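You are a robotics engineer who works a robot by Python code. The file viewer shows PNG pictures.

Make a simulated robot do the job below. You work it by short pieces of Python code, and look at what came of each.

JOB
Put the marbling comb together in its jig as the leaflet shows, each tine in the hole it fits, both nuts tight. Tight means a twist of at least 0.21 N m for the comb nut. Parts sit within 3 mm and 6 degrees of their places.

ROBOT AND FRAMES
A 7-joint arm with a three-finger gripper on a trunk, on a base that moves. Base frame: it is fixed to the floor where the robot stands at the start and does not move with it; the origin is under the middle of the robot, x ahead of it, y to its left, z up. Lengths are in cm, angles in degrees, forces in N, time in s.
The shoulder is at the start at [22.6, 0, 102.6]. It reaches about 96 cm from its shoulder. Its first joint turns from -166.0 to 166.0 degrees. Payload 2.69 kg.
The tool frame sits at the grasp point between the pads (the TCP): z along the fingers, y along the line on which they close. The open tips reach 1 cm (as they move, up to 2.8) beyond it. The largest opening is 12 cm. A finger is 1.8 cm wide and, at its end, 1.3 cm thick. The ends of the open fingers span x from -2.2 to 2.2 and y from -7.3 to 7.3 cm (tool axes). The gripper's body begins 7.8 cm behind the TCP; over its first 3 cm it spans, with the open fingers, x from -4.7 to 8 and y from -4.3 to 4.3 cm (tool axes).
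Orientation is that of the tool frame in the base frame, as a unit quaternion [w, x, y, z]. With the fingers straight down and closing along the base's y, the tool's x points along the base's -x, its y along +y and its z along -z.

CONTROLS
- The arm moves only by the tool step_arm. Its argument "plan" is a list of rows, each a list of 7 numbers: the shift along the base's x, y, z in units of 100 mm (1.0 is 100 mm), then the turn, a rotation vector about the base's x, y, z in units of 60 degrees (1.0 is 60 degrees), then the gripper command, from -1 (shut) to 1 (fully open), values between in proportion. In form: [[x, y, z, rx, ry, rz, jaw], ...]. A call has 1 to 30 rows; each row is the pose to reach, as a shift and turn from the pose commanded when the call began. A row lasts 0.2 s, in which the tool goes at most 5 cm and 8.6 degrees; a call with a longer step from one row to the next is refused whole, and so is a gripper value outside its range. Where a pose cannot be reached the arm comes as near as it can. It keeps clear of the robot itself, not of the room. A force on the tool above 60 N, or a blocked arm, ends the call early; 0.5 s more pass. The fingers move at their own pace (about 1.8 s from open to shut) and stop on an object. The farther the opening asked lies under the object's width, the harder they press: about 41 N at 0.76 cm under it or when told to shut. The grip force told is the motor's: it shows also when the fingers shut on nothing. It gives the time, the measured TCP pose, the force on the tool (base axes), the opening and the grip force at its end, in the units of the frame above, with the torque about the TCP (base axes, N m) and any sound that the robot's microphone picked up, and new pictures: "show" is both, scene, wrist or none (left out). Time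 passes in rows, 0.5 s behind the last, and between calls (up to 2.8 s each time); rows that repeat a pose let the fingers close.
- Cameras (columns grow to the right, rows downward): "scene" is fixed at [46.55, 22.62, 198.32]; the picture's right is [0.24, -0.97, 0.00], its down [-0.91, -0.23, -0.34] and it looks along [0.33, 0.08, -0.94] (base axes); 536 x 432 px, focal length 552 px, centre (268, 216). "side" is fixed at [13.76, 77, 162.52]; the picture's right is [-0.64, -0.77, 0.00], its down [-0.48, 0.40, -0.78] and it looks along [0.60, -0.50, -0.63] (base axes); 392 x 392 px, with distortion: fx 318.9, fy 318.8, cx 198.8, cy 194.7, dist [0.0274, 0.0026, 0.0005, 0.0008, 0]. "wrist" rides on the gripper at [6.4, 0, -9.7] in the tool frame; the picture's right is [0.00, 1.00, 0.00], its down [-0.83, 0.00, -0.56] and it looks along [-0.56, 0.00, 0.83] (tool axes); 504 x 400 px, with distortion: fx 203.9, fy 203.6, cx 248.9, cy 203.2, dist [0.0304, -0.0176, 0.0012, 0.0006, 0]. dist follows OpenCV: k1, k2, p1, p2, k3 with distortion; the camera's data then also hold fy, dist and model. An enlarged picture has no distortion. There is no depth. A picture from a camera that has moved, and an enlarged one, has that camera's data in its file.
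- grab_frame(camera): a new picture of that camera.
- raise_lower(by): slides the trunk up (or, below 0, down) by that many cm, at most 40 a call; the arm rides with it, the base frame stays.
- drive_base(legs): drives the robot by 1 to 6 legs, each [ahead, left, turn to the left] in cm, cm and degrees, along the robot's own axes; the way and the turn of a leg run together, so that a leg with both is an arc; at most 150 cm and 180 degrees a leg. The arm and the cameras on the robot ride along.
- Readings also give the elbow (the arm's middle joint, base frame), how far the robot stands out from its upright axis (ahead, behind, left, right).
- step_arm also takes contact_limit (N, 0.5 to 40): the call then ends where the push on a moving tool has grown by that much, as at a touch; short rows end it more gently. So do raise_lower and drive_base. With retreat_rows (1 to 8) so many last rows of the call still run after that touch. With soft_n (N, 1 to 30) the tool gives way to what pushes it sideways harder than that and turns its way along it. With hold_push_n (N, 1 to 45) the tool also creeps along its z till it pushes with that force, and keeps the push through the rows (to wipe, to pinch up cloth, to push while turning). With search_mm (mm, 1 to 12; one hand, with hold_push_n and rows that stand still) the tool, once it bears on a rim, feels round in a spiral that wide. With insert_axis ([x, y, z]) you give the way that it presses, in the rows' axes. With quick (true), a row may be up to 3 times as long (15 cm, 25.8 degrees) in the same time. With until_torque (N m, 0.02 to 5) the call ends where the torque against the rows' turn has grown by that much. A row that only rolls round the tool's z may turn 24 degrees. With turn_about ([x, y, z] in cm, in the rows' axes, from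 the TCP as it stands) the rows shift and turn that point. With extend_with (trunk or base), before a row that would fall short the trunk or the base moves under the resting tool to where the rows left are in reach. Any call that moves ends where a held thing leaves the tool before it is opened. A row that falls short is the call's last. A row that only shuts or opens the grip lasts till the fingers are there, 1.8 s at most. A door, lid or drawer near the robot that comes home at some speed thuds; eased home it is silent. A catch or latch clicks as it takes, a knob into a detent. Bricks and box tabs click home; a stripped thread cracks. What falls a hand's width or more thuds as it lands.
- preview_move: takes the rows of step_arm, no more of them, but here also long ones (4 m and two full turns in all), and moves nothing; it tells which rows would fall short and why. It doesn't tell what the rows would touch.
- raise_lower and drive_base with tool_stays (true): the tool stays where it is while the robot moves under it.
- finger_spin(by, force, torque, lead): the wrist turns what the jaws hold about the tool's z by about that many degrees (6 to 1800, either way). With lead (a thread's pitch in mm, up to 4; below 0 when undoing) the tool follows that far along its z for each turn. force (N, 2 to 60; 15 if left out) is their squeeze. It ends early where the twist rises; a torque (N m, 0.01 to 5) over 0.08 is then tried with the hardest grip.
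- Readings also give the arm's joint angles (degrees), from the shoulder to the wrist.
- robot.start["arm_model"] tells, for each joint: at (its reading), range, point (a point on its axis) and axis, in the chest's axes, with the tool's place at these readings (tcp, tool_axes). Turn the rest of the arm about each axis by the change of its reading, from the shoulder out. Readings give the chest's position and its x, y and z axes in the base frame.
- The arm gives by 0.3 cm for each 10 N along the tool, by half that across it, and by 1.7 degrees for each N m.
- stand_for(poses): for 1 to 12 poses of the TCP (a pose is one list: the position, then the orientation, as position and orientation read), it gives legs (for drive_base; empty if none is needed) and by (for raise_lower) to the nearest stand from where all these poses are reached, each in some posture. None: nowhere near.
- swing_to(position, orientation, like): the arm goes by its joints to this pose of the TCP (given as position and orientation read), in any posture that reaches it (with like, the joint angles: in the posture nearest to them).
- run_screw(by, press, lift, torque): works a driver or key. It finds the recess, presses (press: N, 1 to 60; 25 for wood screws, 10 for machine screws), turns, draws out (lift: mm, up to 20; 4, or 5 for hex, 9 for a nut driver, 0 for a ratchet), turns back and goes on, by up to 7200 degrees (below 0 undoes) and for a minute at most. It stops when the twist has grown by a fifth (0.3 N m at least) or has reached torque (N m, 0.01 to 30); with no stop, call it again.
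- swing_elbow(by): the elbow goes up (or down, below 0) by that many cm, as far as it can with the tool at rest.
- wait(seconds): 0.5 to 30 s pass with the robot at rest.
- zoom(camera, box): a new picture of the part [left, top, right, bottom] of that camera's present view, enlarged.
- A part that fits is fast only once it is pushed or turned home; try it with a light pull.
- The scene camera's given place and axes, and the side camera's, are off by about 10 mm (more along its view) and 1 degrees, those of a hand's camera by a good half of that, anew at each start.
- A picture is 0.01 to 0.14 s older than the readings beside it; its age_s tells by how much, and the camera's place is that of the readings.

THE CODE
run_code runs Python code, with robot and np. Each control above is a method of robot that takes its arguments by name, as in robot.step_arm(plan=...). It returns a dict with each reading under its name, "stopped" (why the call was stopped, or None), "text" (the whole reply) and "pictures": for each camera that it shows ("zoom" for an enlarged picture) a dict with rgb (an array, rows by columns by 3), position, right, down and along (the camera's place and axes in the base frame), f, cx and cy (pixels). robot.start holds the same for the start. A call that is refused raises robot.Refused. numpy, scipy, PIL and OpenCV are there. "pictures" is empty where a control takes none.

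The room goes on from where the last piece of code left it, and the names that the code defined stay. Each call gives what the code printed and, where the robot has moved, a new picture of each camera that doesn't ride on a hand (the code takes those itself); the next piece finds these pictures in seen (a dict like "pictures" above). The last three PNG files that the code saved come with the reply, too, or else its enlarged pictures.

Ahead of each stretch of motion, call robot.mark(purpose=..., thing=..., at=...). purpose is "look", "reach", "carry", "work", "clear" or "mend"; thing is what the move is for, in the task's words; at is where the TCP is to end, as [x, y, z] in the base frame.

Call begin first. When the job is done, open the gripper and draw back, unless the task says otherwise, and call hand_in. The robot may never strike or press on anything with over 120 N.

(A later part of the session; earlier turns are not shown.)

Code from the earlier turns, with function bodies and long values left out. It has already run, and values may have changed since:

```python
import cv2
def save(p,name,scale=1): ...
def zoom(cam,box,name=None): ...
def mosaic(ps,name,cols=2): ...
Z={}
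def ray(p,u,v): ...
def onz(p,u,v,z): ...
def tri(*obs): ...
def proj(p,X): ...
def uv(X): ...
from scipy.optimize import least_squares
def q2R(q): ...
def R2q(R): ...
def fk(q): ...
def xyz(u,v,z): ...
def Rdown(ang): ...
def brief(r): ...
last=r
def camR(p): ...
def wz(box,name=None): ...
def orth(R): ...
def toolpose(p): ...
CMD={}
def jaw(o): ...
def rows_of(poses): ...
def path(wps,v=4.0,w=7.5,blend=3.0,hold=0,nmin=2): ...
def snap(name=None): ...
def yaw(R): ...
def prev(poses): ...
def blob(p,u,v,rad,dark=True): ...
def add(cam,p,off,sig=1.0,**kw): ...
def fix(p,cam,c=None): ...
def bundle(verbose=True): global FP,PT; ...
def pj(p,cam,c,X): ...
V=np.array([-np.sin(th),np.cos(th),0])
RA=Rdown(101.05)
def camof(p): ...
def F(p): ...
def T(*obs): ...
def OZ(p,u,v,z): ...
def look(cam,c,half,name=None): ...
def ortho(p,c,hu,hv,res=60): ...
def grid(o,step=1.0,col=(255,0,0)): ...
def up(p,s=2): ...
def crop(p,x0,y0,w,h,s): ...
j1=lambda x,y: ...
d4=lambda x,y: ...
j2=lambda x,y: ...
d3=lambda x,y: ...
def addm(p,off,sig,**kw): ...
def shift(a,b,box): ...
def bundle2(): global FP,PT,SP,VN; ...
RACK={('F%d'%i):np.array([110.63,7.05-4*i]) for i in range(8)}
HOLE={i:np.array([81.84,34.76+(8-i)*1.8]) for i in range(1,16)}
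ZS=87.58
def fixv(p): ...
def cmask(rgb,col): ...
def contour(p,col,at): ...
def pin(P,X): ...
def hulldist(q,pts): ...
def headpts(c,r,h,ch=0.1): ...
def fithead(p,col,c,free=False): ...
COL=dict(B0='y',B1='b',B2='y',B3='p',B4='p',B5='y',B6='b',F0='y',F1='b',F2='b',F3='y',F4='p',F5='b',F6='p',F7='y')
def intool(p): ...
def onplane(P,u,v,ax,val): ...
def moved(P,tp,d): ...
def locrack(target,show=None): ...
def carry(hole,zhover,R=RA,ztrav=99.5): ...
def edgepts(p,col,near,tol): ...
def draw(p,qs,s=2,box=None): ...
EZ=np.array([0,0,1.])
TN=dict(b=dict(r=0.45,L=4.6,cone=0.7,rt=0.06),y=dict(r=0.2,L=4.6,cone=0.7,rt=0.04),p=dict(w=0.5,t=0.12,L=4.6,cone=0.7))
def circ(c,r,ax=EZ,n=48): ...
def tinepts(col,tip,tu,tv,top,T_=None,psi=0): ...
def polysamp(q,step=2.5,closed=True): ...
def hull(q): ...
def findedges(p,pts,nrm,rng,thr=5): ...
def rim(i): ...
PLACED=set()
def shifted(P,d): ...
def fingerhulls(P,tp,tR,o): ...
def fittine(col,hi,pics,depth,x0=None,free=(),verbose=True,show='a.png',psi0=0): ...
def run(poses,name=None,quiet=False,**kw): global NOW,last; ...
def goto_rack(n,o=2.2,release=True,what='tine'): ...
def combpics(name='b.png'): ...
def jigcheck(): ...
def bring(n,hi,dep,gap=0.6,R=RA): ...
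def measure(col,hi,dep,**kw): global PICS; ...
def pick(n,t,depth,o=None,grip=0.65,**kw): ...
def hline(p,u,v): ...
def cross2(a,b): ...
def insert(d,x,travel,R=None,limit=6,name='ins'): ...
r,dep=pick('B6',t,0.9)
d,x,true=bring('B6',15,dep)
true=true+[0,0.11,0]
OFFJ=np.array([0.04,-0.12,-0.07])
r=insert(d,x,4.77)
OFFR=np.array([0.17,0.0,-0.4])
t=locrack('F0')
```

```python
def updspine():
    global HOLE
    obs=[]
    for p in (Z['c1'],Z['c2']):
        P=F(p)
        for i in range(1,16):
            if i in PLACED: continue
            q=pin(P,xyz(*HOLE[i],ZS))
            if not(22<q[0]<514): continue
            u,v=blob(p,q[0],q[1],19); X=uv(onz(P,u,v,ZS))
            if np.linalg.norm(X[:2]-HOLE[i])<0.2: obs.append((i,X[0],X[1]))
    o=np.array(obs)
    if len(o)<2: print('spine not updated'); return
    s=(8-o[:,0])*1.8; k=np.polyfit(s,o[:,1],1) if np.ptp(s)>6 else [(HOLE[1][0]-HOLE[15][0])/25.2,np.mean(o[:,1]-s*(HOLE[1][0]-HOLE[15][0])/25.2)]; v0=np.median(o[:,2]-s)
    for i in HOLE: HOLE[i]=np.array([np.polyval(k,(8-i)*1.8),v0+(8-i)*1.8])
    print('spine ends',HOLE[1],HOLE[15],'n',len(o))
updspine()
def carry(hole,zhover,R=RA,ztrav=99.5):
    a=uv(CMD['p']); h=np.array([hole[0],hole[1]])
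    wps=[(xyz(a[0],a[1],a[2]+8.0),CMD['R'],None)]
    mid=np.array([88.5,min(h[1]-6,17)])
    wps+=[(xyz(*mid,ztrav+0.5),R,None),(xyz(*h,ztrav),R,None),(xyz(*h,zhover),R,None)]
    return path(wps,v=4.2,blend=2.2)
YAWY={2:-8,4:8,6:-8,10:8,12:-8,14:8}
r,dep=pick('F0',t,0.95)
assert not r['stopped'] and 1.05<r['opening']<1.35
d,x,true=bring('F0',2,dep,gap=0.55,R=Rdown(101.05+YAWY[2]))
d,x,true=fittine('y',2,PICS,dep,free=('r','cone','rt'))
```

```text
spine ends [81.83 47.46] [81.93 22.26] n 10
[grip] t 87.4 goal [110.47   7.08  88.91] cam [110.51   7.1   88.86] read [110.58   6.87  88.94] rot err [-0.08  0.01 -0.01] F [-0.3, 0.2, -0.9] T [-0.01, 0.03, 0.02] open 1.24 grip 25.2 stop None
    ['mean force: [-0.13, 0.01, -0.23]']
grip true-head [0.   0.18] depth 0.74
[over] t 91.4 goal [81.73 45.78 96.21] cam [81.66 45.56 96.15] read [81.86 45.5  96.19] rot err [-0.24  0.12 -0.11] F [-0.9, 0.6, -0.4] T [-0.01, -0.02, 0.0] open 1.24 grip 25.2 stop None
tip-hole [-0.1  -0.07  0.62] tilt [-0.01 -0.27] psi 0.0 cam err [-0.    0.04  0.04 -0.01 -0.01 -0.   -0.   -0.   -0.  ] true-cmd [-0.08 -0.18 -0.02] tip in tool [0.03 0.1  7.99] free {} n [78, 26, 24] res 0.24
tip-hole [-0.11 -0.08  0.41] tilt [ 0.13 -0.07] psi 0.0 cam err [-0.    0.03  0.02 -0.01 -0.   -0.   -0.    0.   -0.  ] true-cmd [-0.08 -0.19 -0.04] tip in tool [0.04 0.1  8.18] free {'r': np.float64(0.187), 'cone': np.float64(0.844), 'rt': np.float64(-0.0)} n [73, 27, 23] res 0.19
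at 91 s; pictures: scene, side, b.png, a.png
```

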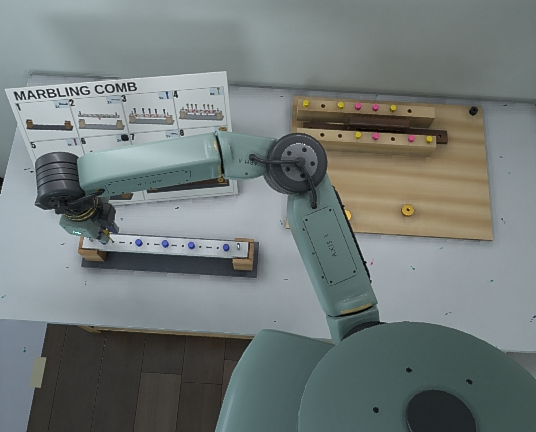

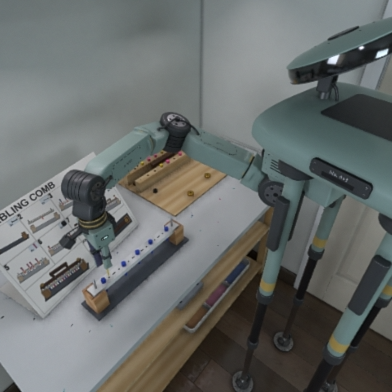

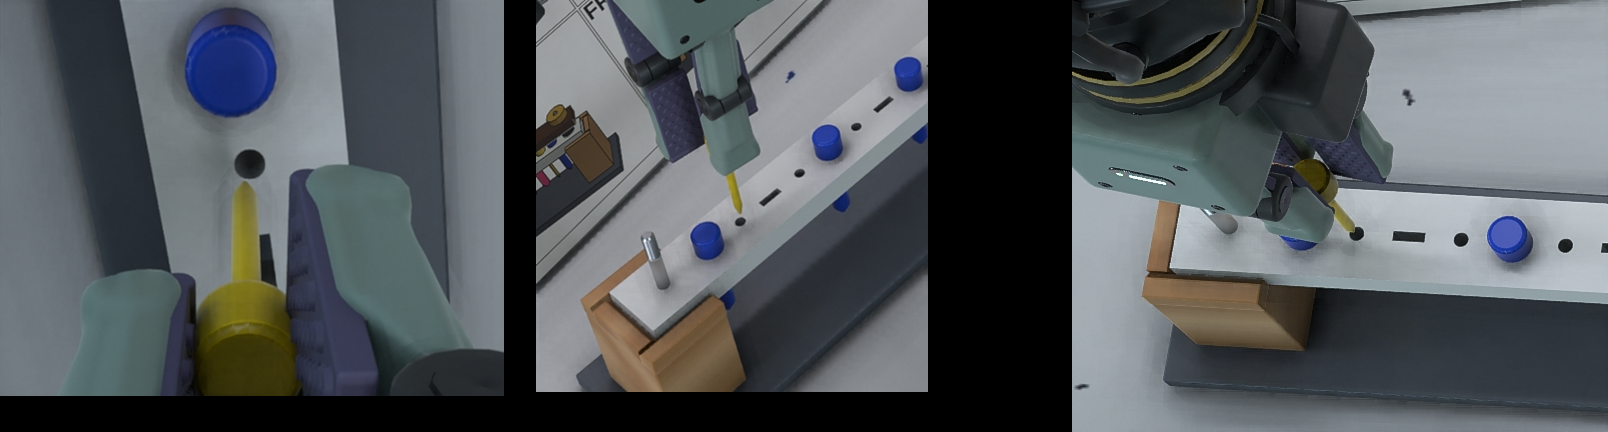

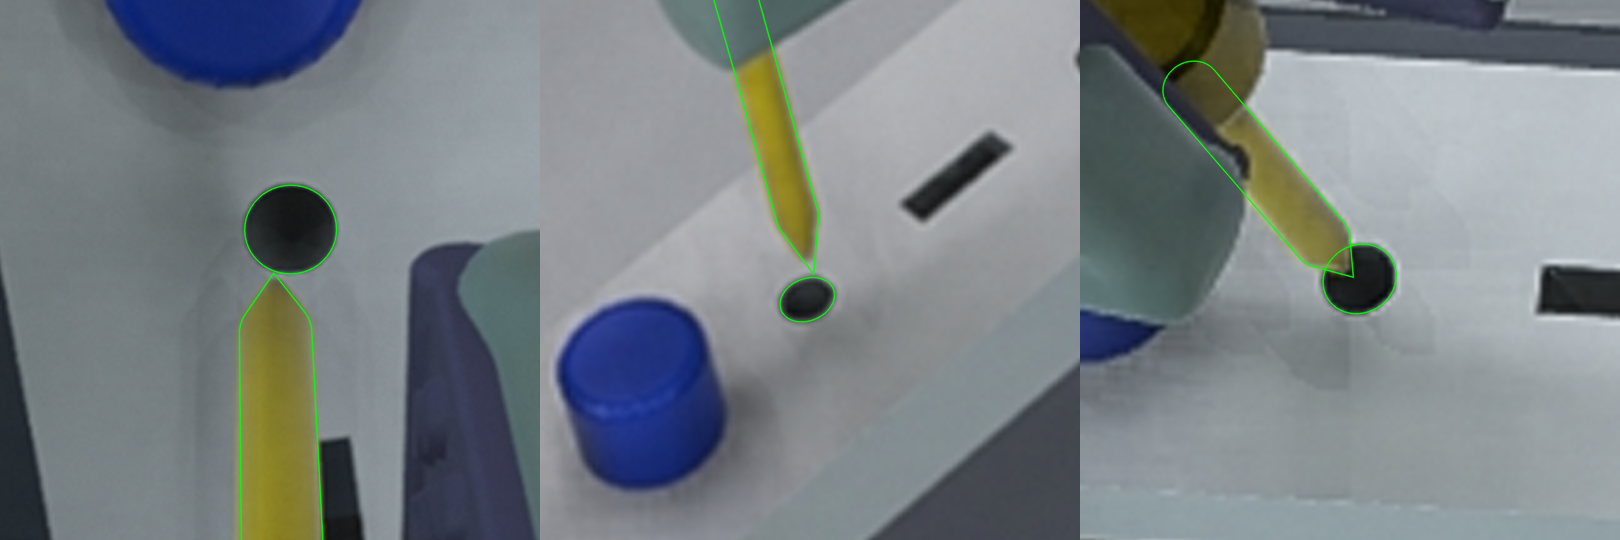

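```python
TN['y'].update(r=0.19,cone=0.66,rt=0.042)
d,x,true=fittine('y',2,PICS,dep,show=None)
OFFJ=np.array([0.0,-0.15,-0.05])
r=insert(d,x,4.77,limit=5)
mosaic([look('wrist',(*HOLE[2],88.5),2.5),look('side',(*HOLE[2],89),3)],'b.png',3)
```

```text
tip-hole [-0.1  -0.07  0.61] tilt [ 0.09 -0.06] psi 0.0 cam err [-0.    0.04  0.03 -0.01 -0.   -0.   -0.    0.   -0.  ] true-cmd [-0.08 -0.19 -0.03] tip in tool [0.04 0.1  7.98] free {} n [77, 26, 25] res 0.19
[ins] t 94.2 goal [81.84 45.84 90.82] cam [81.93 45.93 90.82] read [82.09 45.73 90.77] rot err [-0.21  0.14 -0.14] F [0.6, 0.0, -0.4] T [0.01, 0.0, 0.02] open 1.24 grip 25.2 stop None
at 94 s; pictures: scene, side, b.png
```

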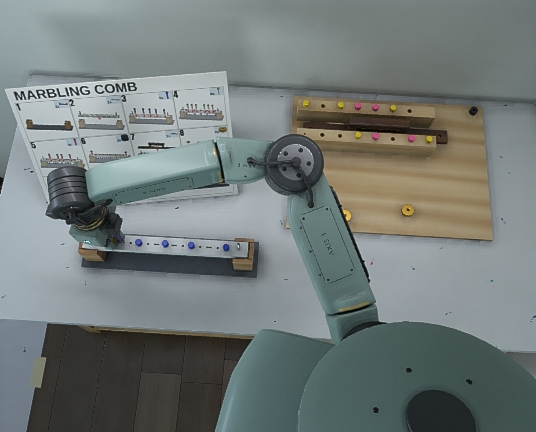

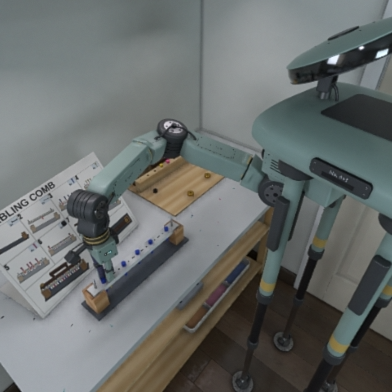

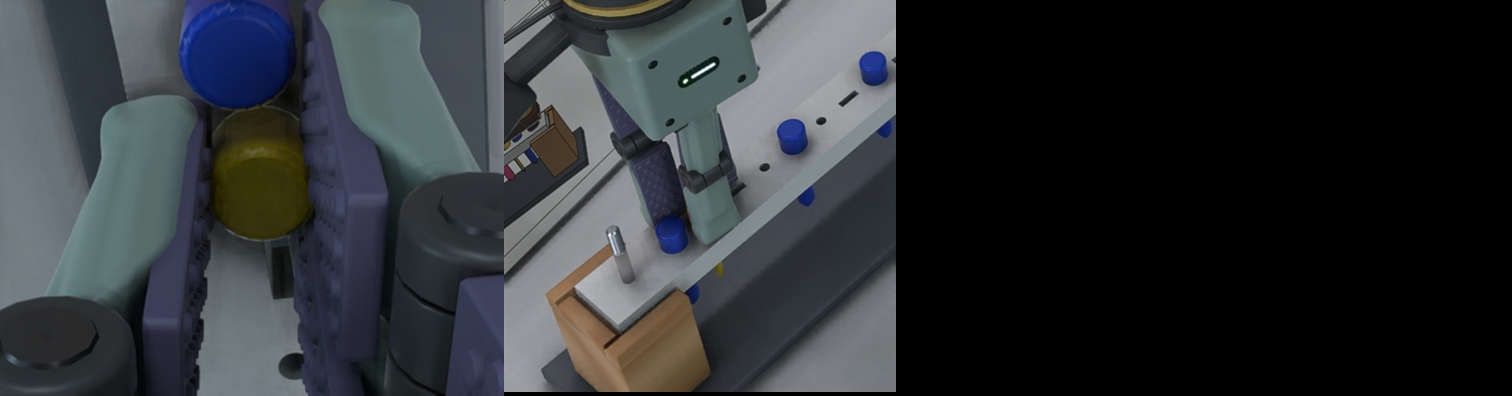

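```python
def goto_rack(n,o=2.2,release=True,what='tine'):
    a=uv(CMD['p']); R0=CMD['R']; h=RACK[n]-[0.02,0]-OFFR[:2]
    if release:
        robot.mark(purpose='clear',thing=what,at=list(map(float,CMD['p']+[0,0,5])))
        run([(CMD['p'],R0,2.2)],quiet=True)
    robot.mark(purpose='reach',thing={'b':'blue','y':'yellow','p':'pink'}[COL[n]]+' tine',at=list(map(float,xyz(*RACK[n],88.6))))
    wps=[(xyz(a[0],a[1],96.5),R0,2.2),(xyz(88.5,min(a[1]-6,17),97),RA,o),(xyz(*h,95),RA,o),(xyz(*h,91.0-OFFR[2]),RA,o)]
    run(path(wps,v=4.2,blend=2.2),'hov')
def cycle(done,n,hi,what,depth=0.95,R=None,gap=0.55):
    global t,r,dep,d,x,true
    beside=n in ('F3','F4','F5','F6')
    goto_rack(n,o=1.9 if beside else 2.2,what=what); PLACED.add(done)
    t=locrack(n); jigcheck(); combpics('c.png'); updspine()
    assert np.abs(t[:2]-RACK[n]).max()<0.5
    r,dep=pick(n,t,depth,**(dict(contact_limit=8) if beside else {}))
    assert not r['stopped'] and 1.05<r['opening']<1.35
    d,x,true=bring(n,hi,dep,gap=gap,R=RA if R is None else R)
cycle(2,'B0',4,'yellow tine',R=Rdown(101.05+YAWY[4]))
```

```text
[hov] t 99.0 goal [117.96   7.03  91.4 ] cam [117.96   6.95  91.43] read [118.12   6.96  91.4 ] rot err [-0.28 -0.02 -0.14] F [-0.5, -0.1, 0.1] T [-0.02, -0.03, 0.01] open 2.21 grip 0.0 stop None
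locrack ['B0', 'B2', 'B3'] d [ 0.08  0.1  -0.3   0.05 -0.   -0.  ] true [118.04   7.05  91.13] cmd [117.96   7.03  91.4 ] res 0.5404602727529896
jig shift px (30 px/cm) [-0.02 -0.35] [-0.03 -0.1 ]
spine ends [81.84 47.47] [81.93 22.27] n 9
[grip] t 100.8 goal [118.05   7.01  88.71] cam [118.03   6.95  88.58] read [118.21   6.9   88.72] rot err [-0.18 -0.08 -0.14] F [-0.5, 0.2, -0.6] T [0.02, 0.03, 0.01] open 1.21 grip 25.6 stop None
    ['mean force: [-0.1, 0.24, 0.84]']
grip true-head [-0.04  0.03] depth 1.11
[over] t 105.0 goal [81.79 42.22 95.82] cam [81.93 42.3  95.5 ] read [82.02 42.26 95.61] rot err [-0.04 -0.09 -0.11] F [-0.1, -1.0, -0.5] T [0.0, 0.01, -0.04] open 1.21 grip 25.2 stop None
tip-hole [ 0.15  0.14 -0.15] tilt [-0.11 -0.77] psi 0.0 cam err [ 0.02 -0.14 -0.25  0.    0.02 -0.   -0.   -0.   -0.  ] true-cmd [ 0.16 -0.05 -0.57] tip in tool [0.04 0.05 7.82] free {} n [85, 31, 1] res 0.24
at 105 s; pictures: scene, side, c.png, b.png, a.png
```

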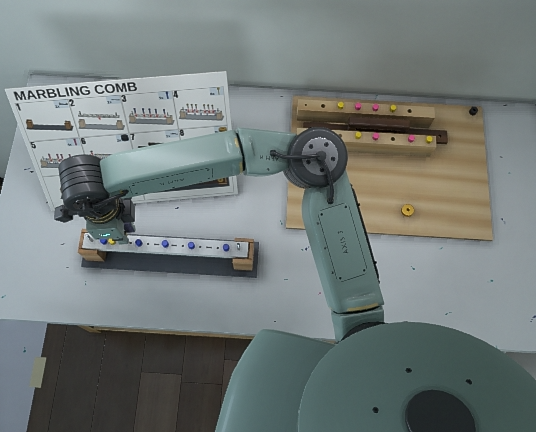

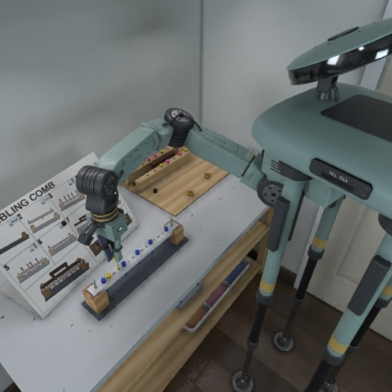

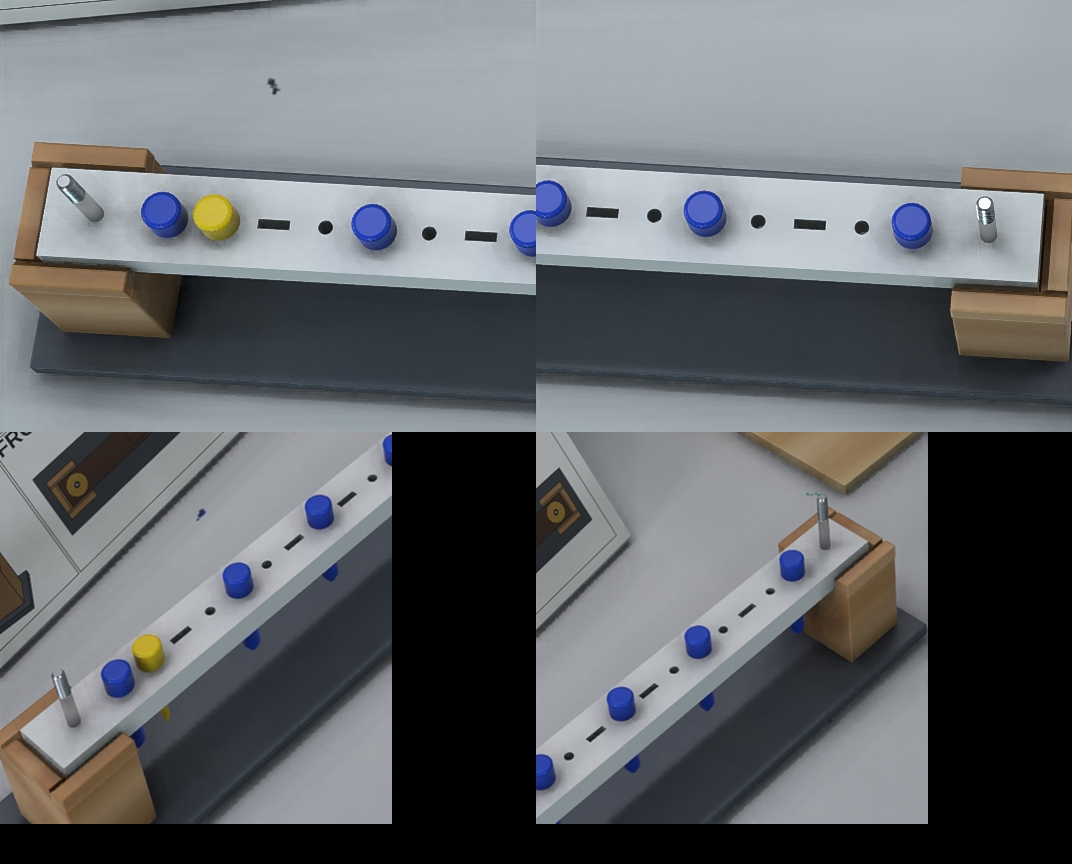

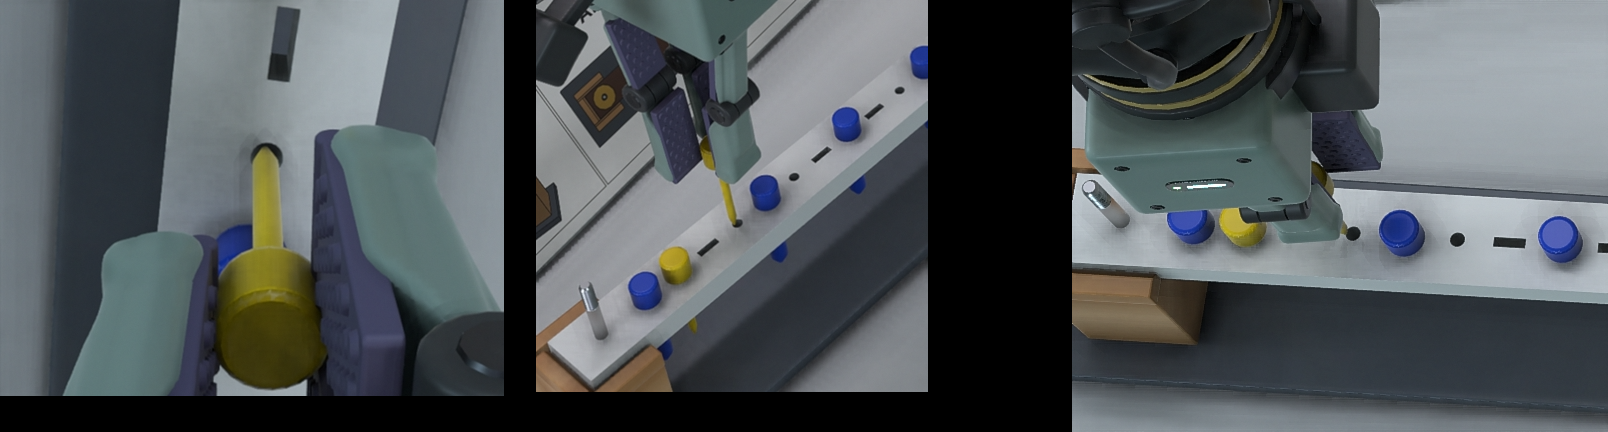

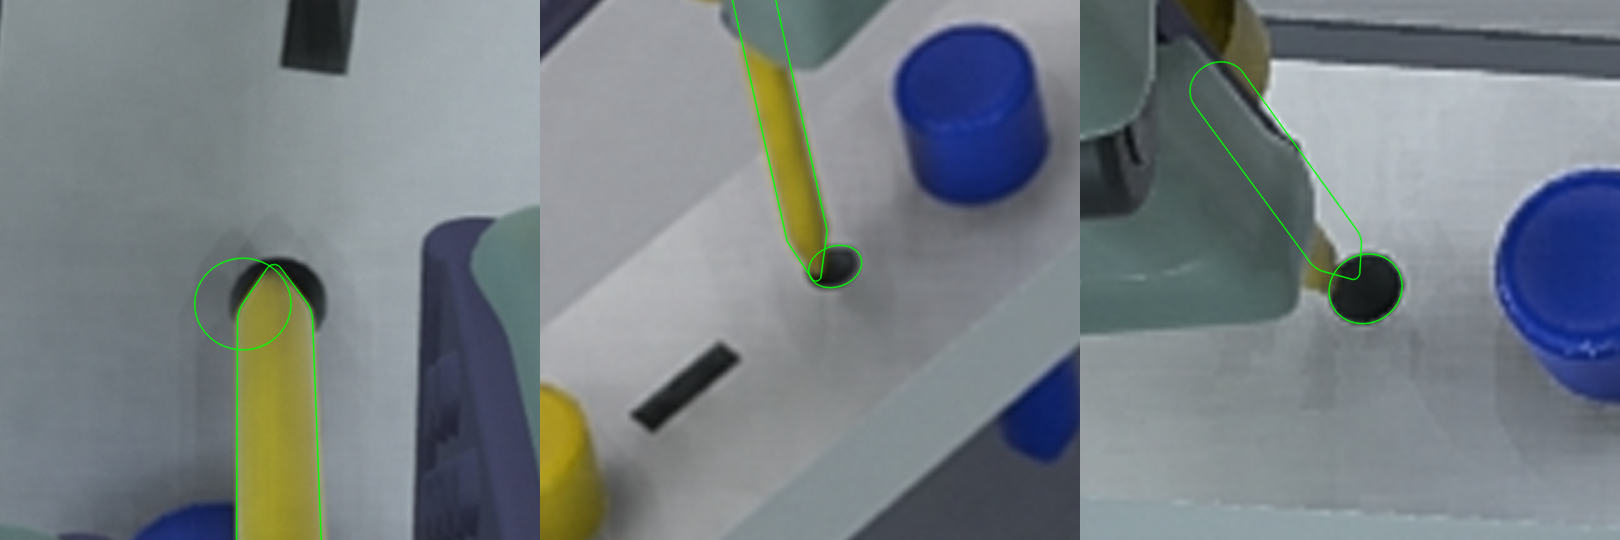

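```python
def gscore(p,pts,nrm):
    if '_g' not in p:
        f=cv2.GaussianBlur(p['rgb'].astype(np.float32),(0,0),1.3); p['_g']=(cv2.Sobel(f,cv2.CV_32F,1,0)/8,cv2.Sobel(f,cv2.CV_32F,0,1)/8)
    gx,gy=p['_g']; H_,W_=gx.shape[:2]; i=np.clip(np.round(pts[:,1]).astype(int),0,H_-1); j=np.clip(np.round(pts[:,0]).astype(int),0,W_-1)
    return np.minimum(np.linalg.norm(gx[i,j]*nrm[:,:1]+gy[i,j]*nrm[:,1:],axis=1),25)
def coarse(col,hi,pics,tipz,psi0):
    tp,tR=toolpose(pics[0]); Ps=[F(p) for p in pics]; p=pics[0]; P0=Ps[0]; best=(-1,)
    occ=fingerhulls(P0,tp,tR,last['opening'])+[pin(P0,np.vstack([circ(tp+tR@[0,.06,z],rr) for z,rr in ((tipz-0.3,0.5 if col!='y' else 0.25),(3.3,0.7),(1.8,0.7))]))]
    heads=[pin(P0,headpts(xyz(*HOLE[j],ZS+1.2),0.8,1.2)) for j in PLACED if abs(j-hi)<4]
    A=[];N=[];Wt=[]
    for j in range(max(1,hi-3),min(15,hi+3)+1):
        if j not in PLACED: a,n=polysamp(pin(P0,rim(j)),2); A.append(a);N.append(n);Wt.append(np.ones(len(a)))
    for sg in (-1,1):
        a,n=polysamp(pin(P0,np.array([xyz(HOLE[hi][0]+sg*1.6,np.clip(HOLE[hi][1]+dv,21,48.5),ZS) for dv in (-3,3)])),4,False); A.append(a);N.append(n);Wt.append(np.ones(len(a))*.5)
    A=np.vstack(A);N=np.vstack(N);Wt=np.concatenate(Wt); m=(A[:,0]>20)&(A[:,0]<484)&(A[:,1]>20)&(A[:,1]<376)
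    for o in occ+heads: m&=hulldist(o,A)>4
    A,N,Wt=A[m],N[m],Wt[m]; c0=pin(P0,xyz(*HOLE[hi],ZS))
    for du in np.arange(-.36,.37,.02):
        for dv in np.arange(-.36,.37,.02):
            sh=pin(shifted(P0,[du,dv,0]),xyz(*HOLE[hi],ZS))-c0; s=(gscore(p,A+sh,N)*Wt).sum()*np.exp(-(du*du+dv*dv)/1.5)
            if s>best[0]: best=(s,du,dv)
    dc=np.array([best[1],best[2],0]); Pc=[shifted(P0,dc)]+Ps[1:]; t0=uv(tp+tR@np.array([0,0.06,tipz]))+dc; best=(-1,)
    S_=[]
    for k in (0,1):
        pts,ax=tinepts(col,xyz(*t0),0,0,2.2,None,psi0); q=pin(Pc[k],pts); a,n=polysamp(hull(q),1.5); tq=pin(Pc[k],xyz(*t0)); up_=pin(Pc[k],xyz(*t0)+EZ*1.8)-tq
        m=(a-tq)@up_<up_@up_*0.9; S_.append((a[m],n[m],tq,np.where((a[m]-tq)@up_<0.4*(up_@up_),2.0,1.0)))
    for du in np.arange(-.3,.31,.03):
        for dv in np.arange(-.3,.31,.03):
            for dz in np.arange(-.4,.41,.08):
                X=xyz(*(t0+[du,dv,dz])); s=0
                for k in (0,1):
                    a,n,tq,w_=S_[k]; s+=np.average(gscore(pics[k],a+pin(Pc[k],X)-tq,n),weights=w_)
                s*=np.exp(-(du*du+dv*dv+dz*dz*.5)/2)
                if s>best[0]: best=(s,t0+[du,dv,dz])
    return best[1],dc
import inspect
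def fittine(col,hi,pics,depth,free=(),verbose=True,show='a.png',psi0=0):
    tp,tR=toolpose(pics[0]); Ps=[F(p) for p in pics]; T0=dict(TN[col]); tipz=2.78+(1.2-depth)+T0['L']
    tip0=uv(tp+tR@np.array([0,0.065,tipz])); ti,dc=coarse(col,hi,pics,tipz,psi0)
    x=np.r_[ti,0,0,psi0,dc,np.zeros(3*len(pics)-3),[T0[k] for k in free]]; npic=len(pics)
    def model(x,k):
        T_=dict(T0,**dict(zip(free,x[6+3*npic:]))); top=T_['L']-(0.1 if k==0 else 0.5)
        return tinepts(col,xyz(*x[:3]),x[3],x[4],top,T_,x[5])
    cam=lambda x,k: shifted(Ps[k],x[6+3*k:9+3*k])
    for it,rng in enumerate((5,4,3,2.5,2)):
        E=[]
        for k,p in enumerate(pics):
            P=cam(x,k); pts3,ax=model(x,k); q=pin(P,pts3); sc=1 if k==0 else 0.6; rg=max(2,rng*sc)
            tpt=tp+xyz(*x[6:9]); occ=fingerhulls(P,tpt,tR,last['opening'])
            hb=xyz(*x[:3])+ax*T0['L']; occ.append(pin(P,headpts(hb+ax*1.2,0.68,1.2)))
            def vis(a,extra=()):
                m=np.ones(len(a),bool)
                for o in list(occ)+list(extra): m&=hulldist(o,a)>2.5
                return m
            a,n=polysamp(hull(q)); m=vis(a)
            topq=pin(P,xyz(*x[:3])+ax*(T0['L']-1.2)); tq=pin(P,xyz(*x[:3]))
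            if k>0: m&=((a-tq)@(topq-tq))<((topq-tq)@(topq-tq))*0.8
            if k<2 or (it>1 and m.sum()>12): E.append((k,'t',findedges(p,a[m],n[m],rg)))
            heads=[pin(P,headpts(xyz(*HOLE[j],ZS+1.2),0.7,1.2)) for j in PLACED]
            studs=[pin(P,np.vstack([circ(xyz(*HOLE[j],ZS)+V*s_,0.32),circ(xyz(*HOLE[j],ZS+3.65)+V*s_,0.32)])) for j,s_ in ((1,2.6),(15,-2.6))]
            for j in range(max(1,hi-6),min(15,hi+6)+1):
                if j in PLACED or (k==0 and abs(j-hi)>4): continue
                a,n=polysamp(pin(P,rim(j))); m=vis(a,[q]+heads+studs)
                if m.sum()>3: E.append((k,j,findedges(p,a[m],n[m],rg)))
            if k==0:
                for sg in (-1,1):
                    sl=(HOLE[1][0]-HOLE[15][0])/25.2
                    ln=np.array([xyz(HOLE[hi][0]+sg*1.6+dv*sl,np.clip(HOLE[hi][1]+dv,21,48.5),ZS) for dv in (-4,4)]); a,n=polysamp(pin(P,ln),4,False); m=vis(a,[q])
                    E.append((k,('l',ln),findedges(p,a[m],n[m],rg)))
        E=[e for e in E if len(e[2])]
        def res(x):
            r=[]
            for k,w,e in E:
                P=cam(x,k)
                if w=='t': r.append(hulldist(pin(P,model(x,k)[0]),e))
                elif isinstance(w,tuple):
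                    q=pin(P,w[1]); d=q[1]-q[0]; r.append(0.5*((e-q[0])@np.array([d[1],-d[0]]))/np.linalg.norm(d))
                else: r.append(hulldist(pin(P,rim(w)),e)*(1 if w==hi else 0.6))
            pri=[x[3:5]/2,[(x[5]-psi0)/15],x[6:9]/[.2,.2,.15],x[9:6+3*npic]/0.05,(x[:3]-tip0-x[6:9])/[0.2,0.2,0.2 if not free else 0.3],(x[6+3*npic:]-[T0[k] for k in free])/0.3]
            return np.concatenate(r+[np.ravel(a)*2 for a in pri])
        s=least_squares(res,x,loss='soft_l1',f_scale=0.7,x_scale=0.1,max_nfev=15); x=s.x
    d=x[:3]-np.r_[HOLE[hi],ZS]; true=uv(tp)+x[6:9]
    intl=tR.T@(xyz(*(x[:3]-true)))
    if verbose: print(f'tip-hole {d} tilt {x[3:5]} psi {x[5]:.1f} cam err {x[6:6+3*npic]} true-cmd {true-uv(CMD["p"])} tip in tool {intl} free {dict(zip(free,x[6+3*npic:].round(3)))} n {[sum(len(e[2]) for e in E if e[0]==k and e[1]=="t") for k in range(npic)]} res {np.abs(s.fun).mean():.2f}')
    if show:
        ims=[]
        for k,p in enumerate(pics):
            P=cam(x,k); cq=pin(P,xyz(*x[:3])); hw=90 if k==0 else 54; sc=3 if k==0 else 5
            x0_,y0_=int(np.clip(cq[0]-hw,0,p['rgb'].shape[1]-2*hw)),int(np.clip(cq[1]-hw,0,p['rgb'].shape[0]-2*hw))
            ims.append(draw(p,[pin(P,model(x,k)[0]),pin(P,rim(hi))],sc,(x0_,y0_,x0_+2*hw,y0_+2*hw)))
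        mosaic(ims,show,3)
    return d,x,true
d,x,true=fittine('y',4,PICS,dep)
```

```text
tip-hole [-0.06  0.22  0.14] tilt [-0.19 -0.41] psi 0.0 cam err [-0.18 -0.06  0.02 -0.   -0.   -0.   -0.    0.   -0.  ] true-cmd [-0.04  0.02 -0.3 ] tip in tool [0.05 0.05 7.8 ] free {} n [83, 32, 0] res 0.19
at 105 s; pictures: a.png
```

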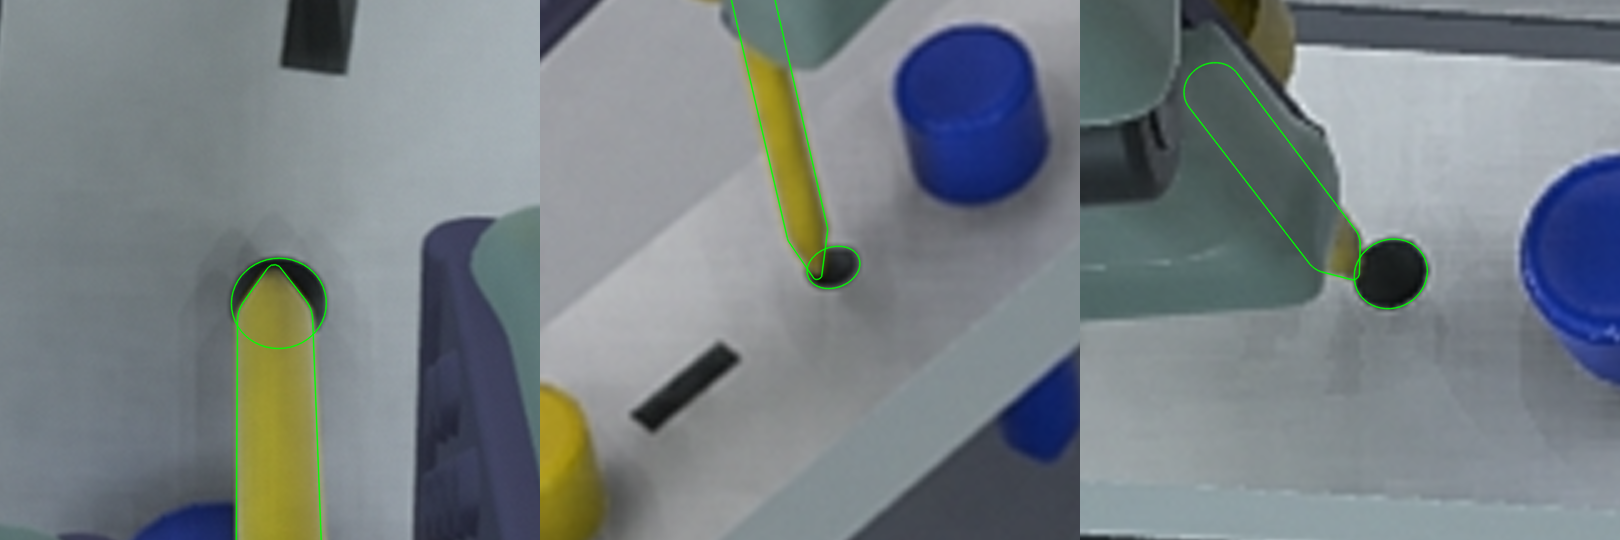

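```python
def insert(d,x,travel,R=None,limit=5,name='ins'):
    a=uv(CMD['p']); R=CMD['R'] if R is None else R; tl=np.radians(x[3:5]); an_=(true-a-OFFJ)
    zs=[min(0.2,d[2]*0.3) if d[2]>0.3 else 0.0]; tot=d[2]+travel-0.6*an_[2]
    if np.linalg.norm(d[:2])>0.12: zs.append(d[2]*0.6)
    while zs[-1]<tot-0.55: zs.append(zs[-1]+0.5)
    zs.append(tot)
    return run([(xyz(*(a[:2]-d[:2]-tl*max(0,z-d[2]-0.6)+[0.005*z,0]+an_[:2]*0.6*z/5.4),a[2]-z),R,CMD['o']) for z in zs],name,contact_limit=limit)
def seated(r): 
    head=uv(NOW[0])[2]-(x[2]-true[2])*-1+4.77-ZS
    print('head above spine',round(head,2)); return head<0.35
r=insert(d,x,4.77); assert seated(r)
OFFR=np.array([0.13,0.0,-0.38]); OFFJ=np.array([0.0,-0.1,-0.1])
cycle(4,'B2',6,'yellow tine',depth=0.88,R=Rdown(101.05+YAWY[6]),gap=0.75)
```

```text
[ins] t 107.9 goal [81.86 42.12 90.76] cam [81.78 41.98 90.63] read [82.01 41.88 90.71] rot err [-0.07 -0.05 -0.15] F [0.4, 0.1, -0.2] T [-0.02, -0.02, 0.0] open 1.21 grip 24.6 stop None
head above spine 0.02
[hov] t 113.0 goal [118.    -0.97  91.38] cam [117.91  -1.26  91.41] read [118.23  -1.22  91.42] rot err [ 0.01 -0.05 -0.15] F [-0.5, 0.1, 0.5] T [0.0, -0.02, 0.01] open 2.2 grip 0.1 stop None
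locrack ['B2', 'B3', 'B4', 'B5'] d [ 0.2   0.18 -0.36  0.03 -0.01  0.02] true [118.11  -1.08  91.05] cmd [118.    -0.97  91.38] res 0.531104981731613
jig shift px (30 px/cm) [ 0.01 -0.18] [-0.01 -0.05]
spine ends [81.83 47.37] [81.9  22.17] n 8
[grip] t 114.9 goal [118.02  -0.86  88.84] cam [118.05  -0.88  88.66] read [118.19  -1.02  88.73] rot err [ 0.02 -0.21 -0.16] F [0.1, 0.3, -0.1] T [-0.01, 0.0, 0.01] open 1.19 grip 25.1 stop None
    ['mean force: [0.05, -0.3, 0.17]']
grip true-head [0.1  0.26] depth 1.09
[over] t 118.9 goal [81.78 38.47 96.09] cam [81.77 38.44 96.09] read [81.98 38.53 96.11] rot err [ 0.06 -0.09  0.03] F [0.5, -0.2, 0.1] T [0.02, -0.01, 0.0] open 1.19 grip 24.6 stop None
tip-hole [-0.12  0.14  0.66] tilt [0.84 0.28] psi 0.0 cam err [-0.04  0.09 -0.06 -0.01 -0.   -0.   -0.   -0.   -0.  ] true-cmd [-0.05  0.06 -0.06] tip in tool [-0.02 -0.01  7.79] free {} n [76, 27, 0] res 0.16
at 119 s; pictures: scene, side, c.png, b.png, a.png
```

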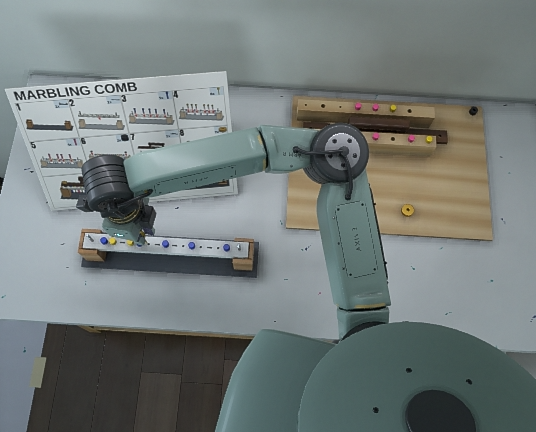

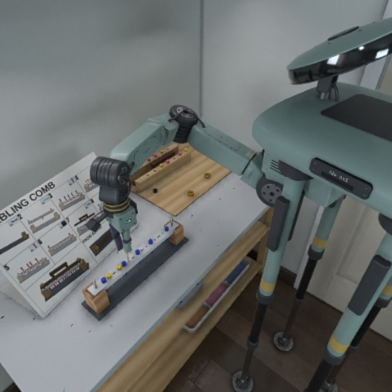

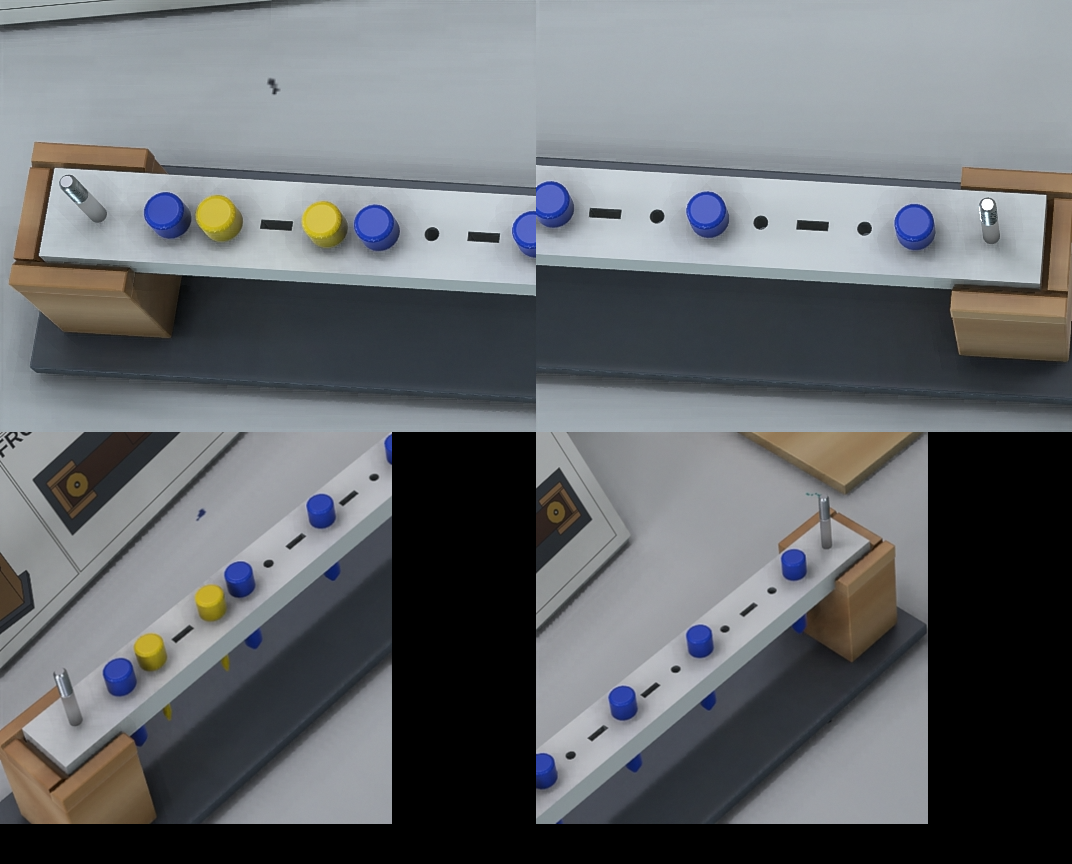

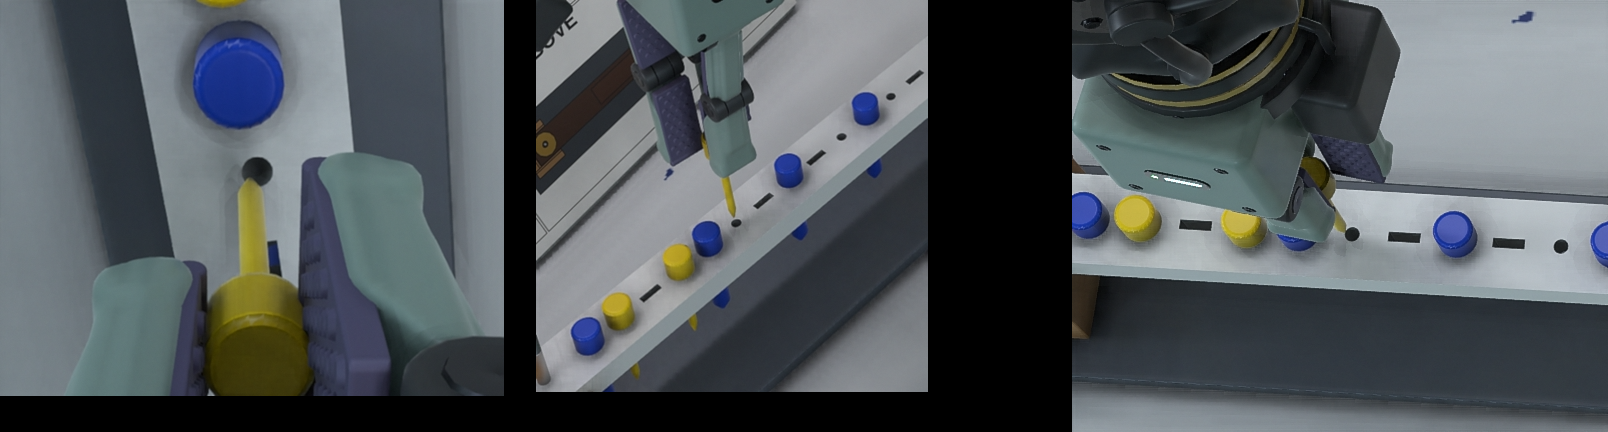

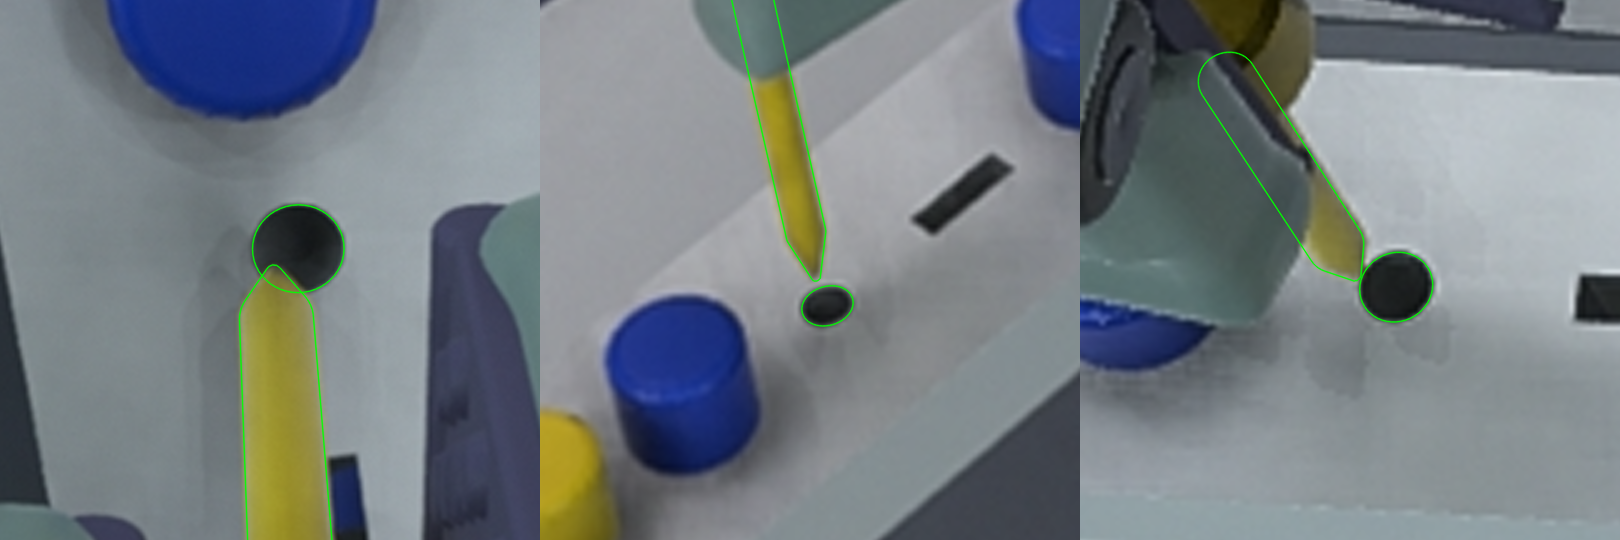

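```python
_pick=pick
def pick(n,t,depth,**kw):
    r,dep=_pick(n,t,depth,**kw); return r,0.5*(dep+depth-0.05)
r=insert(d,x,4.77); assert seated(r)
cycle(6,'F3',10,'yellow tine',depth=0.88,R=Rdown(101.05+YAWY[10]),gap=0.7)
```

```text
[ins] t 121.7 goal [81.84 38.4  90.68] cam [81.88 38.36 90.73] read [82.08 38.28 90.64] rot err [-0.01  0.01  0.04] F [0.2, 0.1, 0.0] T [0.02, -0.01, -0.02] open 1.19 grip 24.2 stop None
head above spine 0.13
[hov] t 126.3 goal [110.5   -4.97  91.38] cam [110.39  -5.17  91.23] read [110.6   -5.16  91.38] rot err [-0.3  -0.11 -0.02] F [0.4, -1.0, 0.6] T [-0.03, 0.0, 0.01] open 1.89 grip 0.0 stop None
locrack ['F3', 'F4', 'F6', 'B3'] d [ 0.15  0.1  -0.24  0.03 -0.01  0.04] true [110.54  -5.06  90.99] cmd [110.5   -4.97  91.38] res 0.6473221347270093
jig shift px (30 px/cm) [-0.1  -0.66] [-0.01 -0.09]
spine ends [81.86 47.35] [81.9  22.15] n 7
[grip] t 128.4 goal [110.59  -4.88  88.9 ] cam [110.51  -4.88  88.74] read [110.61  -4.92  88.84] rot err [-0.26 -0.05 -0.02] F [-0.5, -0.4, -0.7] T [0.01, 0.04, 0.03] open 1.29 grip 22.6 stop None
    ['mean force: [-1.1, -0.1, -0.03]']
grip true-head [0.01 0.19] depth 0.89
[over] t 132.0 goal [81.82 31.25 96.27] cam [82.07 31.12 96.04] read [82.25 31.18 96.1 ] rot err [-0.04  0.04 -0.29] F [-0.4, -0.6, -0.1] T [0.02, -0.03, 0.03] open 1.29 grip 23.5 stop None
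tip-hole [ 0.03 -0.14  0.64] tilt [1.17 1.29] psi -0.0 cam err [-0.07  0.07  0.03  0.    0.   -0.   -0.   -0.   -0.  ] true-cmd [ 0.18 -0.06 -0.2 ] tip in tool [-0.16 -0.1   7.85] free {} n [73, 32, 0] res 0.22
at 132 s; pictures: scene, side, c.png, b.png, a.png
```

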